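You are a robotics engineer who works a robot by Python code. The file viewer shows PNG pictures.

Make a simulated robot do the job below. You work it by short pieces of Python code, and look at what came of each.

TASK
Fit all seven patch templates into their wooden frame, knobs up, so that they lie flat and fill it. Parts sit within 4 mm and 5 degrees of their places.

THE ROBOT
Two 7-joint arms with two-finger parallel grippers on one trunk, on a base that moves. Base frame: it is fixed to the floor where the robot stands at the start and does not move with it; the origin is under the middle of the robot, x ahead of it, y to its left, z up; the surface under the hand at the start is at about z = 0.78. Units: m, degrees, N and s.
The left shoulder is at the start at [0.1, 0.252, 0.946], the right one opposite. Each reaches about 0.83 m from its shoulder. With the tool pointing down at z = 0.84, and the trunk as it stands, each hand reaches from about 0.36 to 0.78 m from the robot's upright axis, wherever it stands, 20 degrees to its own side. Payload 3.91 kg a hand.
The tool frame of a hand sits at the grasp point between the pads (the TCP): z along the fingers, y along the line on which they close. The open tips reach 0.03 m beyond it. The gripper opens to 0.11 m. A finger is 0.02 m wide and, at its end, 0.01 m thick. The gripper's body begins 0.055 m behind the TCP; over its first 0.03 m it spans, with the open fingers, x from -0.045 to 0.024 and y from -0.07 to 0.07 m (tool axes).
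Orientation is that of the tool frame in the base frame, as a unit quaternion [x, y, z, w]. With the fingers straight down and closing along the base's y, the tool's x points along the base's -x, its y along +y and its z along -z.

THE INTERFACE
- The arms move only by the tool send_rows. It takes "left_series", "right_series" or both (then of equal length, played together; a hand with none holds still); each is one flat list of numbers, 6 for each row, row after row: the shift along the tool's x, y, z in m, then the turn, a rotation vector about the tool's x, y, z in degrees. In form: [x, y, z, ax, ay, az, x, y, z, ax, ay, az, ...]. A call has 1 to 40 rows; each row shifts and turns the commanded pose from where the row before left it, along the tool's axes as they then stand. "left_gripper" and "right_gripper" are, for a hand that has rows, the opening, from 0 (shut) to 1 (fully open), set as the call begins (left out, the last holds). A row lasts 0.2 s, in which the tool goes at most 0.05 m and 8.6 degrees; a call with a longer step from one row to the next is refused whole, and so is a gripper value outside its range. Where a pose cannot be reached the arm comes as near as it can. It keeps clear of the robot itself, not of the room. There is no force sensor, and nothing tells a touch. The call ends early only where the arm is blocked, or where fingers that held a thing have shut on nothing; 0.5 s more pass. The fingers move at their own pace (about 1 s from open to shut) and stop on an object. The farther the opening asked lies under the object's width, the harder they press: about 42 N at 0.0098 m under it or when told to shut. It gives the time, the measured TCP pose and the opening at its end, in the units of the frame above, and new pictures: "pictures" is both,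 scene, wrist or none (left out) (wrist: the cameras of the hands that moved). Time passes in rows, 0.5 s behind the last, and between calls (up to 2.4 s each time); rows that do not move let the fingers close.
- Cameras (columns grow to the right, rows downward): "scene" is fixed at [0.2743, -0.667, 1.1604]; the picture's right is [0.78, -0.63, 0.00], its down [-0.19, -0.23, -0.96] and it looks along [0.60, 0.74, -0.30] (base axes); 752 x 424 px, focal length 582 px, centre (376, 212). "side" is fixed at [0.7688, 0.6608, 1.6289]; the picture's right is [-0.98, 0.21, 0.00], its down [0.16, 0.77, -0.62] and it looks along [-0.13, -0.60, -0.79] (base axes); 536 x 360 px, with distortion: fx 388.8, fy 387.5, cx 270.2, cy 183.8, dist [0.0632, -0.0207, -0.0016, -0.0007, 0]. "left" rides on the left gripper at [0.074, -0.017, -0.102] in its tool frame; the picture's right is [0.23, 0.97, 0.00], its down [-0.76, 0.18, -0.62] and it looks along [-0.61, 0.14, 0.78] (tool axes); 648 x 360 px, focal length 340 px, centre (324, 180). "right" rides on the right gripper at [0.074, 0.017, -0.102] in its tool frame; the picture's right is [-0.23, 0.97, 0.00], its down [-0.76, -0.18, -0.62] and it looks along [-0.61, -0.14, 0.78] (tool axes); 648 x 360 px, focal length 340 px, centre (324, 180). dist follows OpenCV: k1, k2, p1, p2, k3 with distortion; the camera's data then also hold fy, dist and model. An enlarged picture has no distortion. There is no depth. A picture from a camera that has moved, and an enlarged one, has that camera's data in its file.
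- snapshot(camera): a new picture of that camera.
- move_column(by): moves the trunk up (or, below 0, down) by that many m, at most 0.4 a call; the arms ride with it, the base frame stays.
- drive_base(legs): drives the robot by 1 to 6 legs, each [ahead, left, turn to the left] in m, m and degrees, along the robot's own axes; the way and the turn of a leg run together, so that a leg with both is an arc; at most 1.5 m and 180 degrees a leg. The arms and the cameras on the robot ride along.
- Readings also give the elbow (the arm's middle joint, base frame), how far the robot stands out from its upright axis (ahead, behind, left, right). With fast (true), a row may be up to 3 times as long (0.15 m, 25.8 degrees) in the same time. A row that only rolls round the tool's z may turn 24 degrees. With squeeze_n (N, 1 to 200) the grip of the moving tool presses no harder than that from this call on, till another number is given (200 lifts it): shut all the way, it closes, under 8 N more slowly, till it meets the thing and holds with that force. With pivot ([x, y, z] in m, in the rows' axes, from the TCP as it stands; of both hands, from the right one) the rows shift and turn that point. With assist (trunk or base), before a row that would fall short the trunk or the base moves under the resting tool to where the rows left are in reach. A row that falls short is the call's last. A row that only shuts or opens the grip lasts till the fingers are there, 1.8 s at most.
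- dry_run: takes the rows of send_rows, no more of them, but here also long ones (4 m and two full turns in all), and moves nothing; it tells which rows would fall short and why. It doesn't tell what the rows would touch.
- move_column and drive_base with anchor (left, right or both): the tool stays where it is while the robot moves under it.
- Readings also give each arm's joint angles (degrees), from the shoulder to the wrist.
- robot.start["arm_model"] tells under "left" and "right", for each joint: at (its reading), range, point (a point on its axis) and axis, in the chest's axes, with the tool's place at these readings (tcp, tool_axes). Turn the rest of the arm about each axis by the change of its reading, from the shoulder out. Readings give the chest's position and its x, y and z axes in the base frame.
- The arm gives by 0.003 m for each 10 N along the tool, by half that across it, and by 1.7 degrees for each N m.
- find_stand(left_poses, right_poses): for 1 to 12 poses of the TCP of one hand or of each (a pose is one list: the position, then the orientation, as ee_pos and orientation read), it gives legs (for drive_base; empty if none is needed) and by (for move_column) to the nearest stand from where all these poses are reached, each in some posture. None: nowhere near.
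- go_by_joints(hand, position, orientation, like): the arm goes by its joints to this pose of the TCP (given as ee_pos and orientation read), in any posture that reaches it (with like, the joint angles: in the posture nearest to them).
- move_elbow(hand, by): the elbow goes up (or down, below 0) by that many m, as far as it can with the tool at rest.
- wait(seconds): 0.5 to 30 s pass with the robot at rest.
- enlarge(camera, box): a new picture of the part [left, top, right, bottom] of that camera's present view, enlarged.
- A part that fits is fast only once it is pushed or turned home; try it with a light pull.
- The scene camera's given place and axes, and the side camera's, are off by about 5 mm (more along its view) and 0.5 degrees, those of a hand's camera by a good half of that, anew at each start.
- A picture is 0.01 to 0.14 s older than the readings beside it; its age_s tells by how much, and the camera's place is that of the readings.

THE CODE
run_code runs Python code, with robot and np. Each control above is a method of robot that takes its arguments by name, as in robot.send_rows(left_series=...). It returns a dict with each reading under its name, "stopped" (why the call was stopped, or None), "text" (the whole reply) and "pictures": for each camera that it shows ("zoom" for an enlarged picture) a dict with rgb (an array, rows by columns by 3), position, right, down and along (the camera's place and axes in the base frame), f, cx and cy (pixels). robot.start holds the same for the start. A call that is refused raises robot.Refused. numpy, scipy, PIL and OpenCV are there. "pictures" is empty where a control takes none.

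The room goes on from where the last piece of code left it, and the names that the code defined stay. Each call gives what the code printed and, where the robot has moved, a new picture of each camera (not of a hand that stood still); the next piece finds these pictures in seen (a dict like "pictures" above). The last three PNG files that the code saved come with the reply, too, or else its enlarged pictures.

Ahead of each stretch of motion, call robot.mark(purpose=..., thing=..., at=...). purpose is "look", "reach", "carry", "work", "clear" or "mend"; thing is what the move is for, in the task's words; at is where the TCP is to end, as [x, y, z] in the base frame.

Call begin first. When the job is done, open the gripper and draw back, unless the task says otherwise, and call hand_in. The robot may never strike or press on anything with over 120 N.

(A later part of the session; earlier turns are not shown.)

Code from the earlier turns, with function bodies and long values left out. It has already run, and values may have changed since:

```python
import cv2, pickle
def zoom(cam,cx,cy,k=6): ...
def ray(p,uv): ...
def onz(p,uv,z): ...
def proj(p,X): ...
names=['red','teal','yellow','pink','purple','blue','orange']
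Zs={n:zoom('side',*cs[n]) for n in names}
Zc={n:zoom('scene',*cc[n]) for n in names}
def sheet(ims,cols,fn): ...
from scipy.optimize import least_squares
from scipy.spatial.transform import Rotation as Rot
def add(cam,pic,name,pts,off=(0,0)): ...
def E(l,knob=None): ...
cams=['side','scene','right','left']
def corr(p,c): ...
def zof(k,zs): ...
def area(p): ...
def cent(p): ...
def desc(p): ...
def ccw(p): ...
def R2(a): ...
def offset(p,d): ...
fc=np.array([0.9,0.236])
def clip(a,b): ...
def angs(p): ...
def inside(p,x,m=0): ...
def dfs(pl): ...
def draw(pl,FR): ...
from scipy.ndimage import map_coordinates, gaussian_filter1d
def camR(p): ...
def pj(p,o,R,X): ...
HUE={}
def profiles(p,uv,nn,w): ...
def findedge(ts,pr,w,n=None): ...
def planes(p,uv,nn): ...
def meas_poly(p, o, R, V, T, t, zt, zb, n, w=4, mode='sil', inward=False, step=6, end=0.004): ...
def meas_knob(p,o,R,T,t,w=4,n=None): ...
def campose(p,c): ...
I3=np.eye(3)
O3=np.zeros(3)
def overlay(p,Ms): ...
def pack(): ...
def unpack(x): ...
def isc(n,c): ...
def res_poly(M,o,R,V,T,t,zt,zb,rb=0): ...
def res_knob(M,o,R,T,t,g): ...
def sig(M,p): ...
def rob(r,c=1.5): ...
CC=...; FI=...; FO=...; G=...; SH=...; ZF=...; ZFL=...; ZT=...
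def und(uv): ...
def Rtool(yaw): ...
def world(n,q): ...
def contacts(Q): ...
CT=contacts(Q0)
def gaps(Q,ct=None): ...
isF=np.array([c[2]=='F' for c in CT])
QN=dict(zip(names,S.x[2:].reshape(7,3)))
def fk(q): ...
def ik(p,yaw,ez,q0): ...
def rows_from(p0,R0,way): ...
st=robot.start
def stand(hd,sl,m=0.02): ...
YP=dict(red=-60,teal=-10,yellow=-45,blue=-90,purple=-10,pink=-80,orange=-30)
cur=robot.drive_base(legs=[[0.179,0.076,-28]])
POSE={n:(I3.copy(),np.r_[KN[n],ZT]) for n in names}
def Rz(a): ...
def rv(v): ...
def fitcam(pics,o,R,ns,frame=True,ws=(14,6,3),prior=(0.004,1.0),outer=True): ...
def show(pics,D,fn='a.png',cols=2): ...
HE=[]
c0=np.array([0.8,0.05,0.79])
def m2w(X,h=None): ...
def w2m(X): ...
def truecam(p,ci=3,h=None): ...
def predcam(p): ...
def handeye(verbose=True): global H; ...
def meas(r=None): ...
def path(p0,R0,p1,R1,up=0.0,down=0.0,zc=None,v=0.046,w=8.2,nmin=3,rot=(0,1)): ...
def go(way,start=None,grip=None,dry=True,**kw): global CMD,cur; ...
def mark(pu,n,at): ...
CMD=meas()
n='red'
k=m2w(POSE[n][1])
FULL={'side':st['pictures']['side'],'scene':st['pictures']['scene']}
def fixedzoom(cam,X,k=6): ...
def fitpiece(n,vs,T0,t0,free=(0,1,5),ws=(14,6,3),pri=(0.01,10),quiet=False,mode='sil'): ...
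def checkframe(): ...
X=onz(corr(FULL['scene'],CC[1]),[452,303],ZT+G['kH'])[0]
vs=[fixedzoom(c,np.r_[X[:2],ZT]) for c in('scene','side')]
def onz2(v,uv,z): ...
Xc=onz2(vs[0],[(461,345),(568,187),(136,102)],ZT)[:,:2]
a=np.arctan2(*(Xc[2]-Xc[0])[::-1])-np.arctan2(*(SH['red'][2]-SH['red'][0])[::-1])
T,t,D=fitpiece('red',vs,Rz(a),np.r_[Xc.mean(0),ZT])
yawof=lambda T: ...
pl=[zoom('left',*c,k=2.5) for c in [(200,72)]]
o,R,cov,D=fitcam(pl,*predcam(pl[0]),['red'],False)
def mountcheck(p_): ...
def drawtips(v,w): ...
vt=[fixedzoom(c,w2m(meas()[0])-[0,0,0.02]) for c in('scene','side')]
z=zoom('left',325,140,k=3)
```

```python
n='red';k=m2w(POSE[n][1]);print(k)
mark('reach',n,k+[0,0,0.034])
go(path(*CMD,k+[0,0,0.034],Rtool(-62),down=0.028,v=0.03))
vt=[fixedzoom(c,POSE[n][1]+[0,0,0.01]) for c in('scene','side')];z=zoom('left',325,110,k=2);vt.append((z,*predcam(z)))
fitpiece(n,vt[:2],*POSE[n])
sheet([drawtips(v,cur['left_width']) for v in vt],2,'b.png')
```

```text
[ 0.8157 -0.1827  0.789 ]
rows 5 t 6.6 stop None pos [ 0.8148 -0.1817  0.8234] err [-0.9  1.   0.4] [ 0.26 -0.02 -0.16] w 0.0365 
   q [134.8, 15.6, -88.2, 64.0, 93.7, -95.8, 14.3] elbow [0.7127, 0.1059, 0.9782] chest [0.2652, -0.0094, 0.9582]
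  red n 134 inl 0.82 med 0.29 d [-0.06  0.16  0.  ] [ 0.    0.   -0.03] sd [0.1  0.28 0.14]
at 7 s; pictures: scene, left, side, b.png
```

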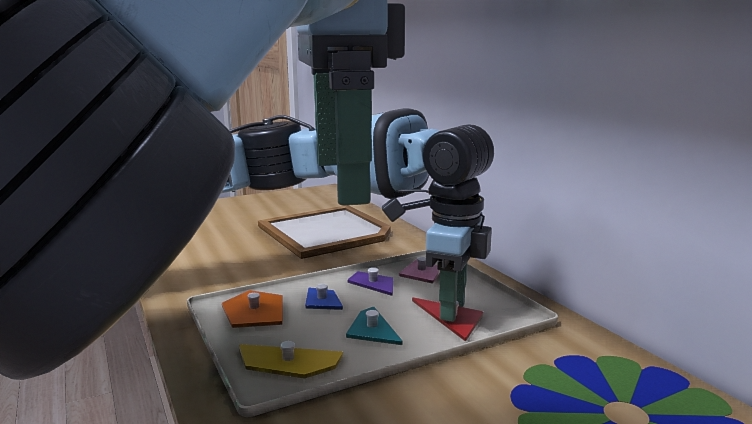

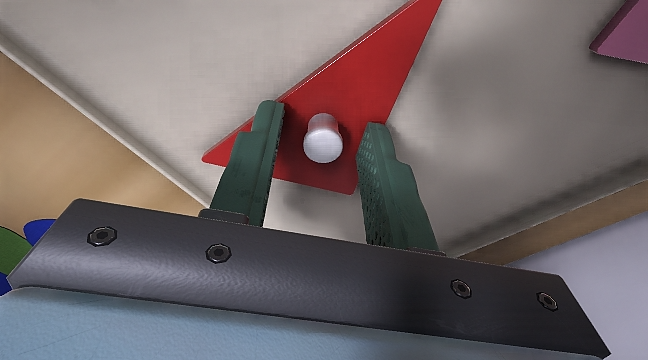

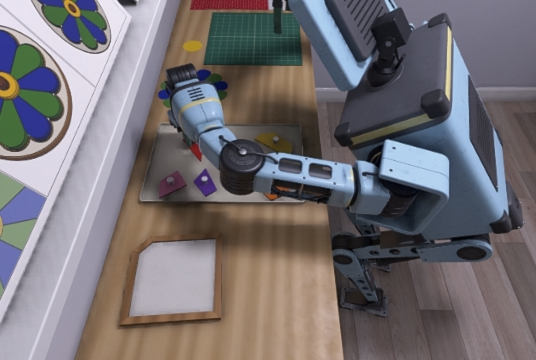

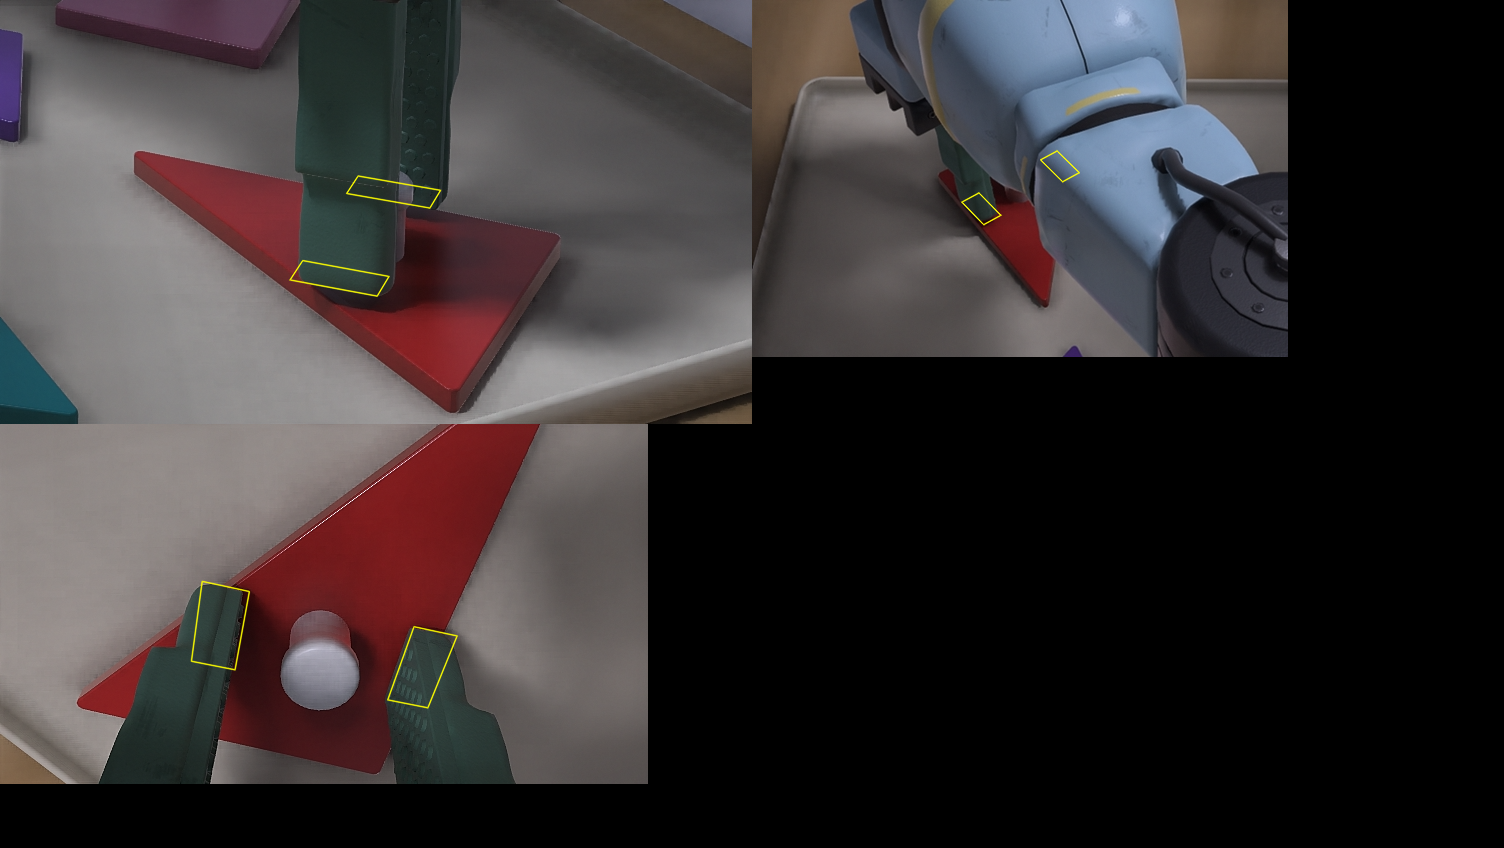

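```python
MO=np.array([0.074,-0.017,-0.102]);MR=camR(dict(right=[0.2272,0.9738,0],down=[-0.7617,0.1777,-0.6231],along=[-0.6068,0.1416,0.7821]))
def cmdpic():
    p,R=CMD;M=R.as_matrix()@MR;return dict(position=p+R.apply(MO),right=M[:,0],down=M[:,1],along=M[:,2])
HC=[]
def handeye(verbose=True):
    global H
    def f(h):
        r=[]
        for p,o,R,cov in HC:
            ot,Rt=truecam(p,3,h);A=rv(h[20:23]);ot=c0+h[17:20]+A@(ot-c0);Rt=A@Rt
            e=np.r_[m2w(o,h)-ot,Rot.from_matrix(Rz(h[3])@R@Rt.T).as_rotvec()]
            r.append(np.linalg.solve(np.linalg.cholesky(cov+np.diag([0.0004**2]*3+[np.radians(0.12)**2]*3)),e))
        for ci,p,o,R,cov in HE:
            ot,Rt=truecam(p,ci,h);e=np.r_[m2w(o,h)-ot,Rot.from_matrix(Rz(h[3])@R@Rt.T).as_rotvec()]
            r.append(np.linalg.solve(np.linalg.cholesky(2*cov+np.diag([0.0006**2]*3+[np.radians(0.15)**2]*3)),e))
        for ci,p in [(0,Zs['red']),(1,Zc['red'])]:
            o,R=campose(p,CC[ci]);r+=[(m2w(o,h)-p['position'])/0.004,Rot.from_matrix(Rz(h[3])@R@camR(p).T).as_rotvec()/np.radians(.35)]
        for m in(h[5:11],h[11:17]): r+=[m[:3]/0.002,m[3:]/np.radians(.2)]
        r+=[h[17:20]/0.001,h[20:23]/np.radians(0.15)]
        return np.concatenate(r)
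    S=least_squares(f,np.zeros(23),x_scale=0.001);H=S.x
    print('world',(H[:3]*1000).round(2),np.degrees(H[3]).round(3),H[4].round(4),'mount',(H[5:8]*1000).round(2),np.degrees(H[8:11]).round(2),'cmd',(H[17:20]*1000).round(2),np.degrees(H[20:]).round(2))
    if verbose: print(S.fun[:6*len(HC)].reshape(-1,6)[-4:].round(1), '\n',S.fun[6*len(HC):6*(len(HC)+len(HE))].reshape(-1,6)[-4:].round(1))
def m2c(X): return c0+rv(H[20:23]).T@(m2w(X)-c0-H[17:20])
def c2m(X): return w2m(c0+H[17:20]+rv(H[20:23])@(np.array(X)-c0))
def Rcm(): return Rz(-H[3])@rv(H[20:23])
def predcmd():
    o,R=truecam(cmdpic());return c2m(o),Rcm()@R
def wristpics(k=2.5): return [zoom('left',*c,k=k) for c in [(200,72),(450,72),(200,170),(450,190)]]
def record(pics,o,R,cov):
    HE.append((3,pics[0],o,R,cov));HC.append((cmdpic(),o,R,cov))
    c=cmdpic();print(' pic-cmd',((pics[0]['position']-c['position'])*1000).round(2),np.degrees(Rot.from_matrix(camR(pics[0])@camR(c).T).as_rotvec()).round(2))
pl=wristpics()+[zoom('left',518,72,k=2.5)]
o,R,cov,D=fitcam(pl,*predcam(pl[0]),['red','pink'],False);record(pl,o,R,cov);handeye()
print('knob in tool',CMD[1].inv().apply(m2c(POSE[n][1])-CMD[0]))
def grasp():
    return go([CMD],grip=0.0,squeeze_n=20,dry=False)
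grasp()
pl=wristpics()+[zoom('left',518,72,k=2.5)]
T,t,D=fitpiece(n,[(p,o,R) for p in pl],*POSE[n],free=range(6),pri=(0.002,2));show(pl,D)
INH=(R.T@T,R.T@(t-o))
T,t,D=fitpiece(n,[fixedzoom(c,POSE[n][1]) for c in('scene','side')],*POSE[n],free=range(6),pri=(0.002,2))
```

```text
fitcam n 168 inl 0.99 med 0.4 d [ 0.85 -1.87  1.95] [ 0.55 -0.02  0.22] sd [0.45 0.44 0.33]
 pic-cmd [0.86 0.34 0.21] [ 0.21  0.06 -0.18]
world [ 1.29 -0.67 -2.08] -0.023 0.0043 mount [ 0.18 -1.26 -2.8 ] [0.24 0.26 0.02] cmd [0.85 0.1  1.06] [0.2  0.01 0.01]
[[ 0.5 -1.1  0.7  1.8 -0.3 -0.3]] 
 [[-0.9  0.4 -0.  -1.5 -0.6  0.1]
 [-0.4  0.4 -0.6 -0.   0.7  0.4]
 [-0.3 -0.5 -1.   2.3  0.9  0.3]
 [ 0.3 -1.6  0.8  0.7 -0.5  0.6]]
knob in tool [0.0006 0.0008 0.0357]
rows 1 t 8.2 stop None pos [ 0.8148 -0.1816  0.8236] err [-0.9  1.1  0.6] [ 0.26 -0.02 -0.16] w 0.0154 
   q [134.8, 15.6, -88.2, 64.0, 93.7, -95.8, 14.3] elbow [0.7127, 0.1059, 0.9782] chest [0.2652, -0.0094, 0.9582]
  red n 147 inl 1.0 med 0.08 d [-0.46 -0.13  0.02] [0.05 0.14 0.09] sd [0.13 0.12 0.23 0.28 0.22 0.13]
  red n 127 inl 0.94 med 0.22 d [-1.2   0.26  0.71] [-0.71  0.58 -0.85] sd [0.24 0.24 0.16 0.16 0.36 0.21]
at 8 s; pictures: scene, left, side, a.png
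```

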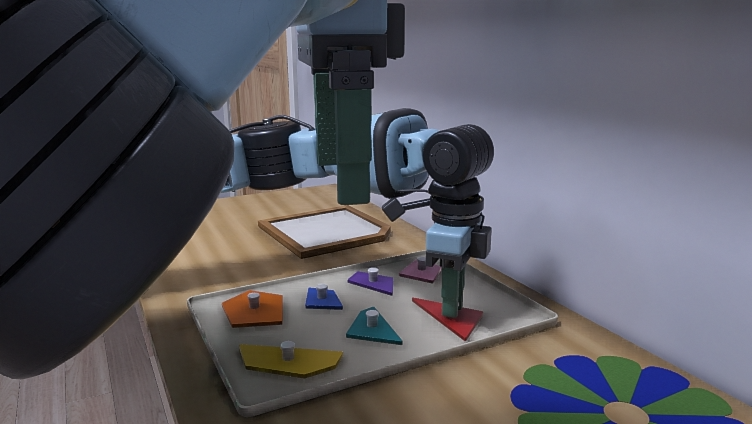

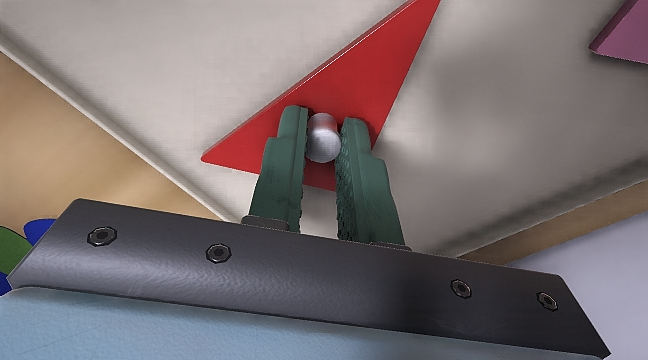

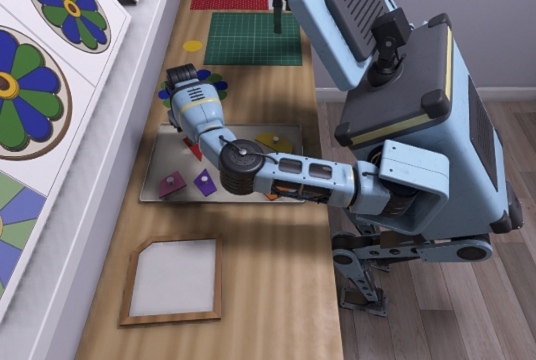

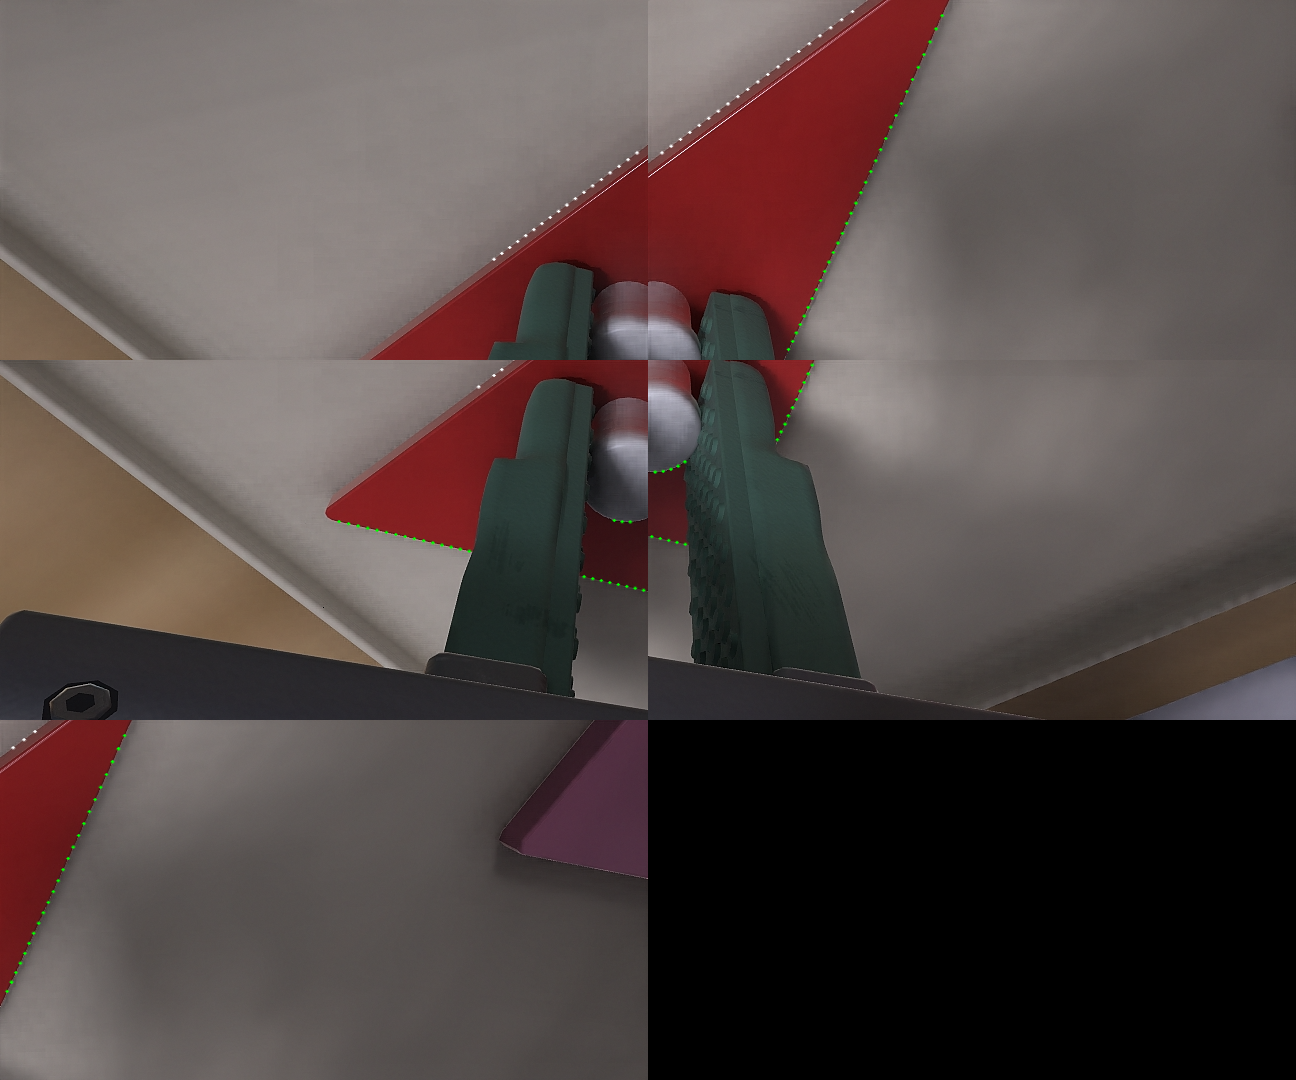

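```python
PL={}
def target(n):
    free=[m for m in names if m not in PL]
    des=np.array([0.7 if c[2]=='F' else (1.6 if 'orange' in(c[0],c[2]) else 1.3) for c in CT]);wt=np.where(isF,2.0,1.0)
    def f(x):
        Q=dict(PL);Q.update(zip(free,x.reshape(-1,3)));g=gaps(Q)
        return np.r_[((g-des[:,None])*wt[:,None]).ravel(),4*np.minimum(g-0.6,0).ravel()]
    S=least_squares(f,np.concatenate([QN[m] for m in free]),x_scale=0.001);return dict(zip(free,S.x.reshape(-1,3)))[n]
def myct(n): return [c for c in CT if n in(c[0],c[2]) and all(a==n or a=='F' or a in PL for a in(c[0],c[2]))]
def mygaps(n,q,pr=True):
    ct=myct(n);g=gaps({**PL,n:q},ct)
    if pr: print('  gaps',[(c[2] if c[0]==n else c[0],*[float(a) for a in x.round(2)]) for c,x in zip(ct,g)])
    return g
def freedir(n,q):
    g0=mygaps(n,q,False);b=max(((mygaps(n,q+[0.001*np.cos(a),0.001*np.sin(a),0],False)-g0).min(),a) for a in np.radians(np.arange(0,360,3)))
    return np.array([np.cos(b[1]),np.sin(b[1]),0])*(b[0]>0.05),b[0]
ZP=ZFL+G['th']
def toolfor(T,t,level=True):
    # commanded pose that puts the held piece at model pose T,t, by the calibration
    o,R=predcmd();T0,t0=R@INH[0],o+R@INH[1]
    dR=Rz(np.radians(yawof(T@T0.T))) if level else T@T0.T
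    return m2c(t+dR@(c2m(CMD[0])-t0)),Rot.from_matrix(Rcm().T@dR@Rcm())*CMD[1]
def carry(n,off=0.003,h=0.0115,lift=0.048):
    q=target(n);d,s=freedir(n,q);mygaps(n,q);print(' free',d,round(s,2))
    pf,Rf=toolfor(Rz(q[2]),np.r_[q[:2],ZP]);mark('carry',n,pf)
    return go(path(*CMD,pf+d*off+[0,0,h],Rf,up=1,down=1,zc=CMD[0][2]+lift))
carry('red')
```

```text
gaps [('F', 0.83, 0.79), ('F', 0.8, 0.89)]
 free [ 0.5878 -0.809   0.    ] 0.7
rows 22 t 13.0 stop None pos [0.8508 0.2957 0.8366] err [ 0.9  0.1 -0.1] [-0.04 -0.15 -0.29] w 0.0154 
   q [137.0, 84.7, -85.3, 97.0, 92.7, -102.7, 125.6] elbow [0.6028, 0.4673, 0.958] chest [0.2646, -0.0096, 0.9584]
at 13 s; pictures: scene, left, side
```

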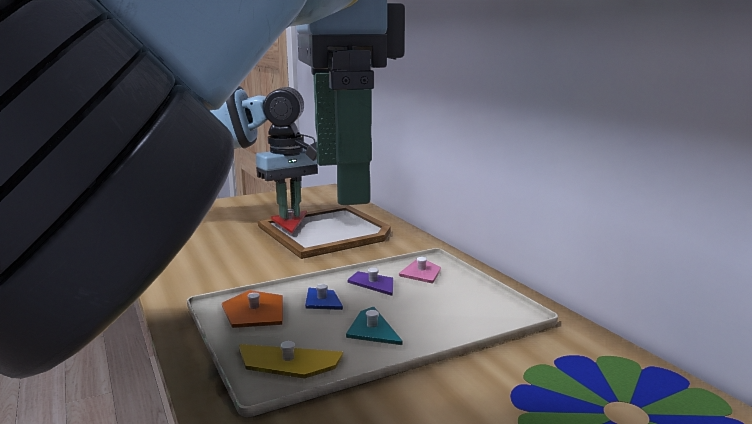

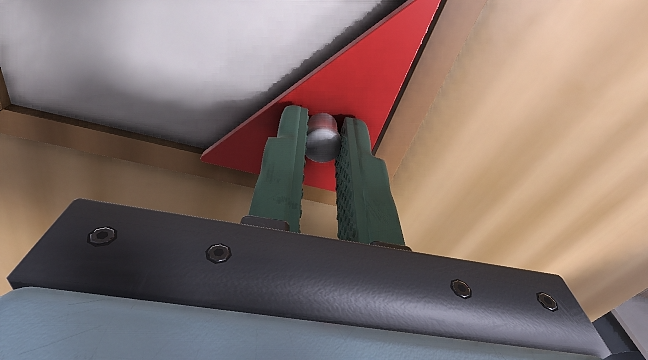

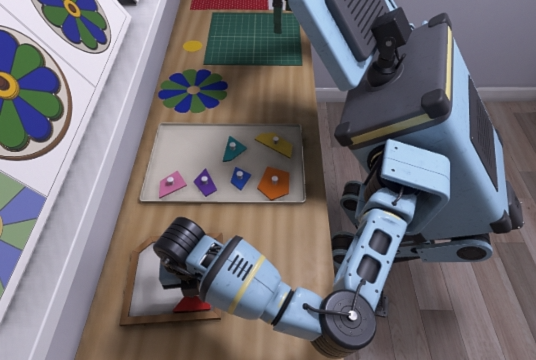

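```python
CTH=dict(red=0.95,yellow=0.975,orange=0.965,pink=0.92,teal=0.92,blue=0.92,purple=0.92)
def isc(n,c):
    m=c.mean(-1);c0=c-m[...,None];a=c0@HUE[n][0];b=np.linalg.norm(c0,axis=-1)
    return (a>max(0.3*HUE[n][1],0.2)*(m+4))&(a>CTH[n]*b)
def hull(p,o,R,X):
    uv,d=pj(p,o,R,X)
    return None if d.min()<0.005 else cv2.convexHull(uv.astype(np.float32))
def prism(n,T,t): return np.vstack([np.c_[SH[n],np.full(len(SH[n]),z)] for z in(0,-G['th'])])@T.T+t
def knobpts(T,t):
    a=np.linspace(0,6.28,16);return np.vstack([np.c_[G['kR']*np.cos(a),G['kR']*np.sin(a),np.full(16,z)] for z in(0,G['kH'])])@T.T+t
def box(x,y,z): return np.array([[a,b,c] for a in x for b in y for c in z])
def handboxes():
    w=cur['left_width']/2
    B=[box((-.011,.011),(s*w,s*(w+.011)),(0,.031)) for s in(1,-1)]+[box((-.012,.012),(s*w,s*(w+.018)),(-.055,.012)) for s in(1,-1)]+[box((-.03,.025),(-.072,.072),(-.053,-.085))]
    return [np.array([c2m(x) for x in CMD[0]+CMD[1].apply(b)]) for b in B]
def cull(M,p,o,R,solids,m=3):
    keep=np.ones(len(M),bool)
    for X in solids:
        h=hull(p,o,R,X)
        if h is None: continue
        keep&=np.array([cv2.pointPolygonTest(h,(float(u),float(v)),True)<-m for u,v in M[:,7:9]],bool)
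    return M[keep]
def joint(n,ws=(10,5,3),frame=True,others=None,save=True,fixed=('scene','side')):
    global INH,LAST
    others=list(PL) if others is None else others
    o0,R0=predcmd();T0,t0=R0@INH[0],o0+R0@INH[1]
    pw=[zoom('left',*c,k=2.5) for c in [(130,72),(324,72),(518,72),(130,150),(324,170),(518,190)]];vf=[fixedzoom(c,t0) for c in fixed]
    x=np.zeros(12);HB=handboxes()
    un=lambda x:(o0+x[:3],rv(x[3:6])@R0,rv(x[9:])@T0,t0+x[6:9])
    for w in ws:
        o,R,T,t=un(x);D=[];kn=[knobpts(*POSE[m]) for m in others]
        for p,oo,RR,wr in [(p,o,R,True) for p in pw]+[(*v,False) for v in vf]:
            ww=w if wr else min(w,6)
            D.append((p,'h',cull(meas_poly(p,oo,RR,SH[n],T,t,0,-G['th'],n,ww,step=8 if wr else 4),p,oo,RR,HB+kn+[knobpts(T,t)]),wr,oo,RR))
            if not wr: D.append((p,'k',cull(meas_knob(p,oo,RR,T,t,min(w,4)),p,oo,RR,HB,1),wr,oo,RR));continue
            occ=HB+kn+[prism(n,T,t)]
            if frame:
                for nm,V,inw in(('FI',FI,True),('FO',FO,False)):
                    D.append((p,nm,cull(meas_poly(p,o,R,V,I3,O3,ZF,ZFL,None,min(w,7),'top',inw,10),p,o,R,occ),True,o,R))
            for m in others:
                M=meas_poly(p,o,R,SH[m],*POSE[m],0,-G['th'],m,w,step=10)
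                if m in PL:
                    free=[c[1] if c[0]==m else c[3] for c in CT if m in(c[0],c[2]) and 'orange' in(c[0],c[2])]
                    M=M[(M[:,2]==0)|np.isin(M[:,0],free)]
                D.append((p,m,cull(M,p,o,R,occ),True,o,R))
                D.append((p,'k'+m,cull(meas_knob(p,o,R,*POSE[m],min(w,7)),p,o,R,HB),True,o,R))
        D=[d for d in D if len(d[2])]
        def raw(x):
            o,R,T,t=un(x);r=[]
            for p,k,M,wr,oo,RR in D:
                if wr: oo,RR=o,R
                if k=='h': e=res_poly(M,oo,RR,SH[n],T,t,0,-G['th'],G['rb'])/(1+M[:,2])
                elif k=='k': e=res_knob(M,oo,RR,T,t,G)
                elif k=='FI': e=res_poly(M,oo,RR,FI,I3,O3,ZF,ZFL)
                elif k=='FO': e=res_poly(M,oo,RR,FO,I3,O3,ZF,ZFL)/2
                elif k[0]=='k': e=res_knob(M,oo,RR,*POSE[k[1:]],G)
                else: e=res_poly(M,oo,RR,SH[k],*POSE[k],0,-G['th'],G['rb'])/(1+M[:,2])
                r.append(e/sig(M,p))
            return r
        def f(x):
            o,R,T,t=un(x)
            return np.r_[rob(np.concatenate(raw(x)),max(1.5,w-2))*0.4,x[:3]/0.001,x[3:6]/np.radians(0.25),(R.T@(t-o)-INH[1])/0.0005,cv2.Rodrigues(R.T@T@INH[0].T)[0].ravel()/np.radians(0.5)]
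        S=least_squares(f,x,x_scale=0.001);x=S.x
    o,R,T,t=un(x);cov=np.linalg.inv(S.jac.T@S.jac);sd=np.sqrt(np.diag(cov));grp={}
    for d,r in zip(D,raw(x)): grp.setdefault(d[1]+('' if d[3] else '@%d'%d[0]['f']),[]).extend(r)
    print(' ',{k:(len(v),round(float(np.median(np.abs(v))),1)) for k,v in grp.items()})
    print('  cam d',(x[:3]*1000).round(2),np.degrees(x[3:6]).round(2),'piece d',(x[6:9]*1000).round(2),np.degrees(x[9:]).round(2),'sd',(sd[6:9]*1000).round(2),np.degrees(sd[9:]).round(2))
    print('  piece',t,'yaw',round(yawof(T),2),'tilt',np.degrees(T[:2,2]).round(2),'above seat',round((t[2]-ZP)*1000,2))
    show(pw,D,'a.png',3);show([v[0] for v in vf],D,'b.png')
    if save: INH=(R.T@T,R.T@(t-o));record(pw,o,R,cov[:6,:6]);handeye(False)
    LAST=(T,t);return T,t
T,t=joint('red');print(target('red')*[1,1,57.296]);mygaps('red',np.r_[t[:2],np.radians(yawof(T))])
```

```text
{'h': (44, 0.5), 'FI': (96, 0.6), 'FO': (156, 0.6), 'h@3478': (44, 0.2), 'h@2322': (21, 0.4)}
  cam d [ 1.95 -0.13 -1.49] [-0.05 -0.09 -0.35] piece d [ 2.81 -0.08 -1.45] [-0.19  0.5   0.06] sd [0.2  0.22 0.16] [0.26 0.18 0.18]
  piece [0.8518 0.2945 0.8035] yaw 140.13 tilt [ 0.23 -0.05] above seat 9.99
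 pic-cmd [2.35 0.25 0.1 ] [-0.04  0.03 -0.27]
world [ 0.7  -0.7  -1.88] 0.011 0.0038 mount [-0.18 -1.56 -3.1 ] [0.23 0.26 0.  ] cmd [1.4  0.08 0.5 ] [ 0.07  0.04 -0.12]
[  0.8472   0.297  140.0661]
  gaps [('F', 2.63, 2.67), ('F', 5.66, 5.86)]
at 13 s; pictures: a.png, b.png
```

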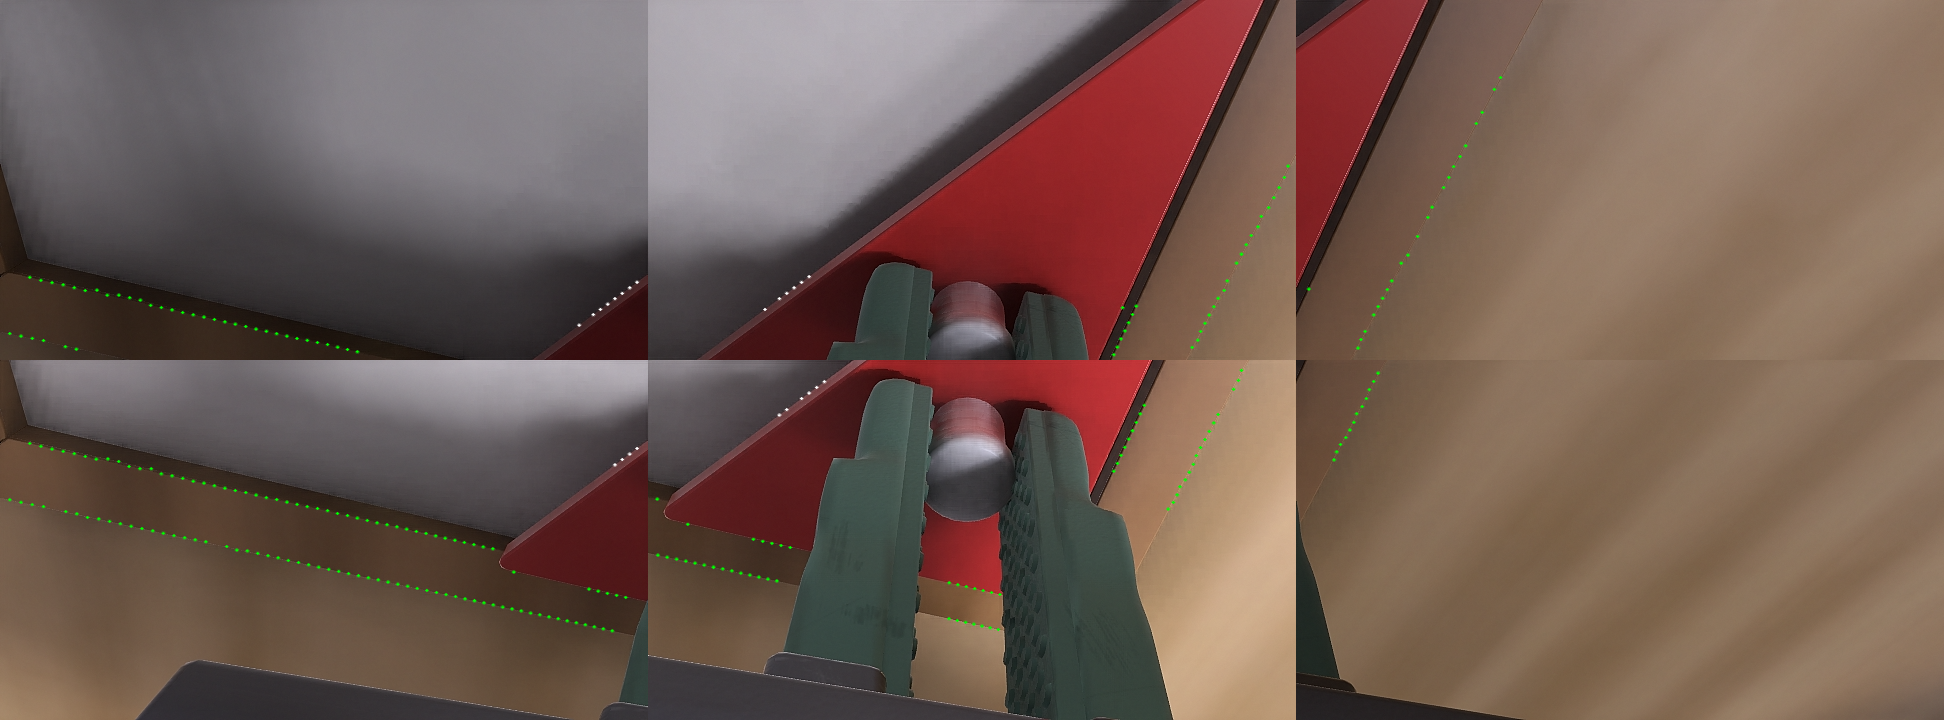

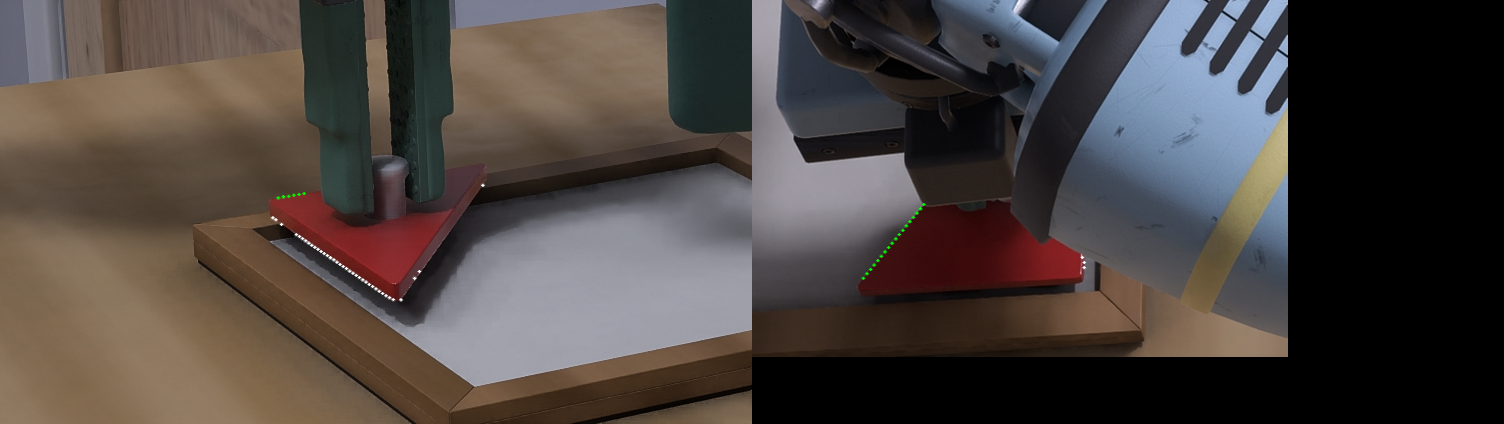

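```python
def loose(n,c):
    c0=c-c.mean();a=c0@HUE[n][0];return a>0.1*(c.mean()+4) and a>0.88*np.linalg.norm(c0)
def findedge(ts,pr,w,n=None):
    g=np.linalg.norm(gaussian_filter1d(pr,2.5,axis=0,order=1),axis=1);lo,hi=16,len(ts)-16;fb=False
    if n is not None:
        m=isc(n,pr);c=[j for j in np.where(m[:-1]&~m[1:])[0] if abs(ts[j])<=w and m[j-7:j].all() and not m[j+1:j+8].any()]
        if c and w>5: j=min(c,key=lambda j:abs(ts[j]));lo,hi=j-9,j+10
        elif w<=6: fb=True
        else: return None
    j=lo+np.argmax(g[lo:hi])
    if j in(lo,hi-1) or g[j]<1.2: return None
    a,b=pr[max(j-10,0)],pr[min(j+10,len(ts)-1)]
    if fb and not loose(n,a): return None
    return ts[j]+0.25*0.5*(g[j-1]-g[j+1])/(g[j-1]-2*g[j]+g[j+1]),a,b
HE.pop();HC.pop()
T,t=joint('red',ws=(6,4,2.5));mygaps('red',np.r_[t[:2],np.radians(yawof(T))])
```

```text
{'h': (212, 0.2), 'FI': (149, 0.4), 'FO': (167, 0.8), 'h@3476': (90, 0.3), 'h@2322': (60, 1.6)}
  cam d [ 1.06  0.32 -0.73] [ 0.07  0.19 -0.06] piece d [ 0.6   0.49 -0.64] [ 0.04  0.22 -0.36] sd [0.07 0.12 0.08] [0.16 0.14 0.08]
  piece [0.852  0.2948 0.8033] yaw 139.97 tilt [ 0.57 -0.03] above seat 9.74
 pic-cmd [2.35 0.25 0.1 ] [-0.04  0.03 -0.27]
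world [ 0.43 -0.94 -1.65] 0.014 0.0033 mount [-0.6  -1.62 -3.19] [0.21 0.33 0.03] cmd [1.35 0.09 0.47] [ 0.05  0.13 -0.11]
  gaps [('F', 2.43, 2.25), ('F', 5.96, 5.86)]
at 13 s; pictures: a.png, b.png
```

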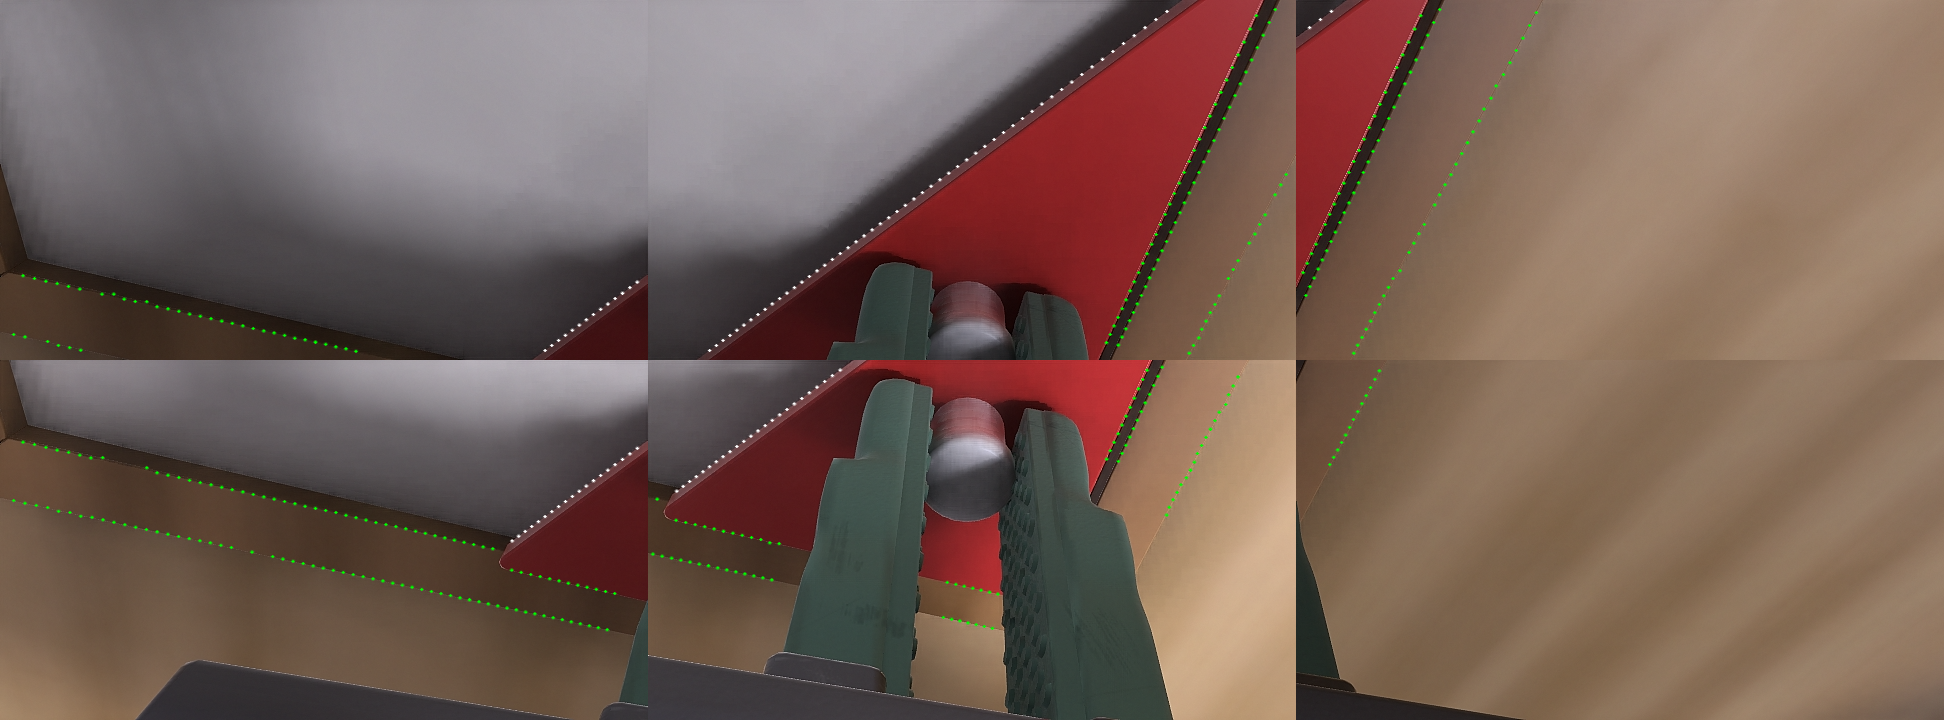

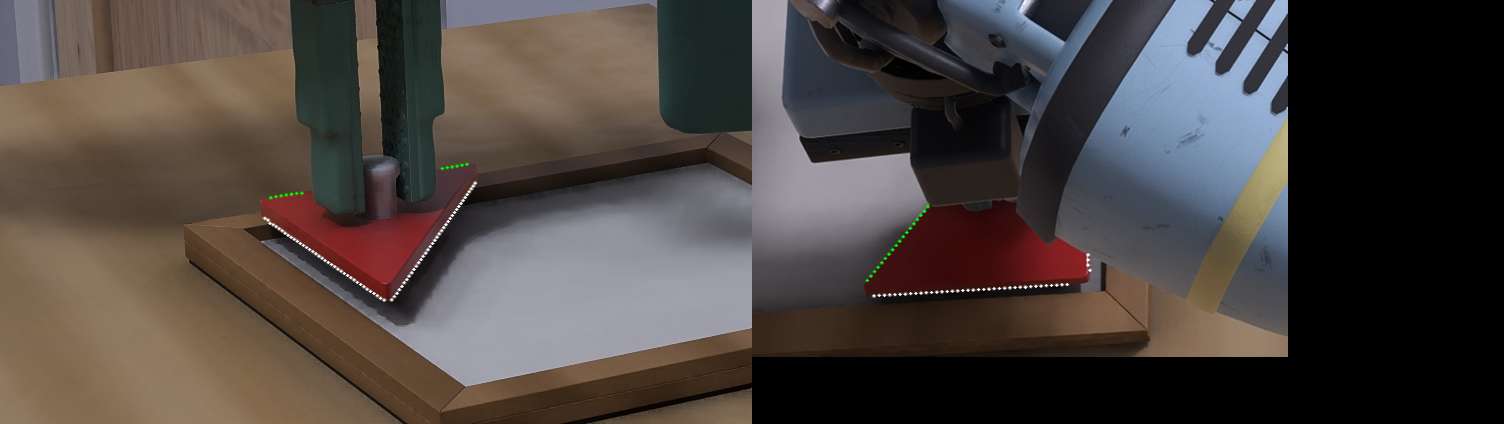

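```python
def lower(n,off=0.0015,dz=0.0):
    T,t=LAST;q=target(n);d,s=freedir(n,q);tf=np.r_[q[:2],ZP+dz]
    dy=(np.degrees(q[2])-yawof(T)+180)%360-180;dR=Rz(np.radians(dy))
    pf=m2c(tf+dR@(c2m(CMD[0])-t));Rf=Rot.from_matrix(Rcm().T@dR@Rcm())*CMD[1]
    print(' correction',((pf-CMD[0])*1000).round(2),round(dy,2));mark('carry',n,pf)
    h=t[2]-ZP
    way=[(pf+d*off*1.3+[0,0,max(h-0.002,0.0075)],Rf),(pf+d*off+[0,0,0.005],Rf),(pf+d*off*0.5+[0,0,0.0025],Rf),(pf+[0,0,0.0008],Rf),(pf,Rf)]
    return go(way,dry=False)
lower('red')
T,t=joint('red',ws=(7,4,2.5));mygaps('red',np.r_[t[:2],np.radians(yawof(T))])
```

```text
correction [-4.82  2.21 -9.79] 0.1
rows 5 t 14.1 stop None pos [0.8454 0.2967 0.8277] err [ 0.3 -1.1  0.7] [ 0.04 -0.08 -0.47] w 0.0154 
   q [136.0, 85.8, -85.6, 98.6, 92.6, -101.3, 125.8] elbow [0.6002, 0.4728, 0.9563] chest [0.2646, -0.0095, 0.9585]
  {'h': (192, 0.3), 'FI': (68, 0.3), 'FO': (160, 0.5), 'h@3478': (12, 3.2), 'h@2322': (62, 0.2)}
  cam d [ 0.02 -2.32  2.02] [ 0.09 -0.05 -0.14] piece d [ 0.22 -0.31  1.66] [ 0.3  -0.41 -0.05] sd [0.15 0.11 0.23] [0.35 0.26 0.14]
  piece [0.8472 0.2965 0.7955] yaw 140.11 tilt [ 0.13 -0.25] above seat 1.99
 pic-cmd [ 2.14 -0.48  2.49] [-0.01  0.04 -0.41]
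world [ 0.38 -0.5  -1.85] 0.031 0.0037 mount [-0.27 -1.87 -3.35] [ 0.2   0.33 -0.  ] cmd [1.43 0.03 0.9 ] [ 0.13  0.11 -0.15]
  gaps [('F', 1.26, 1.29), ('F', 0.85, 1.03)]
at 14 s; pictures: scene, left, side, a.png, b.png
```

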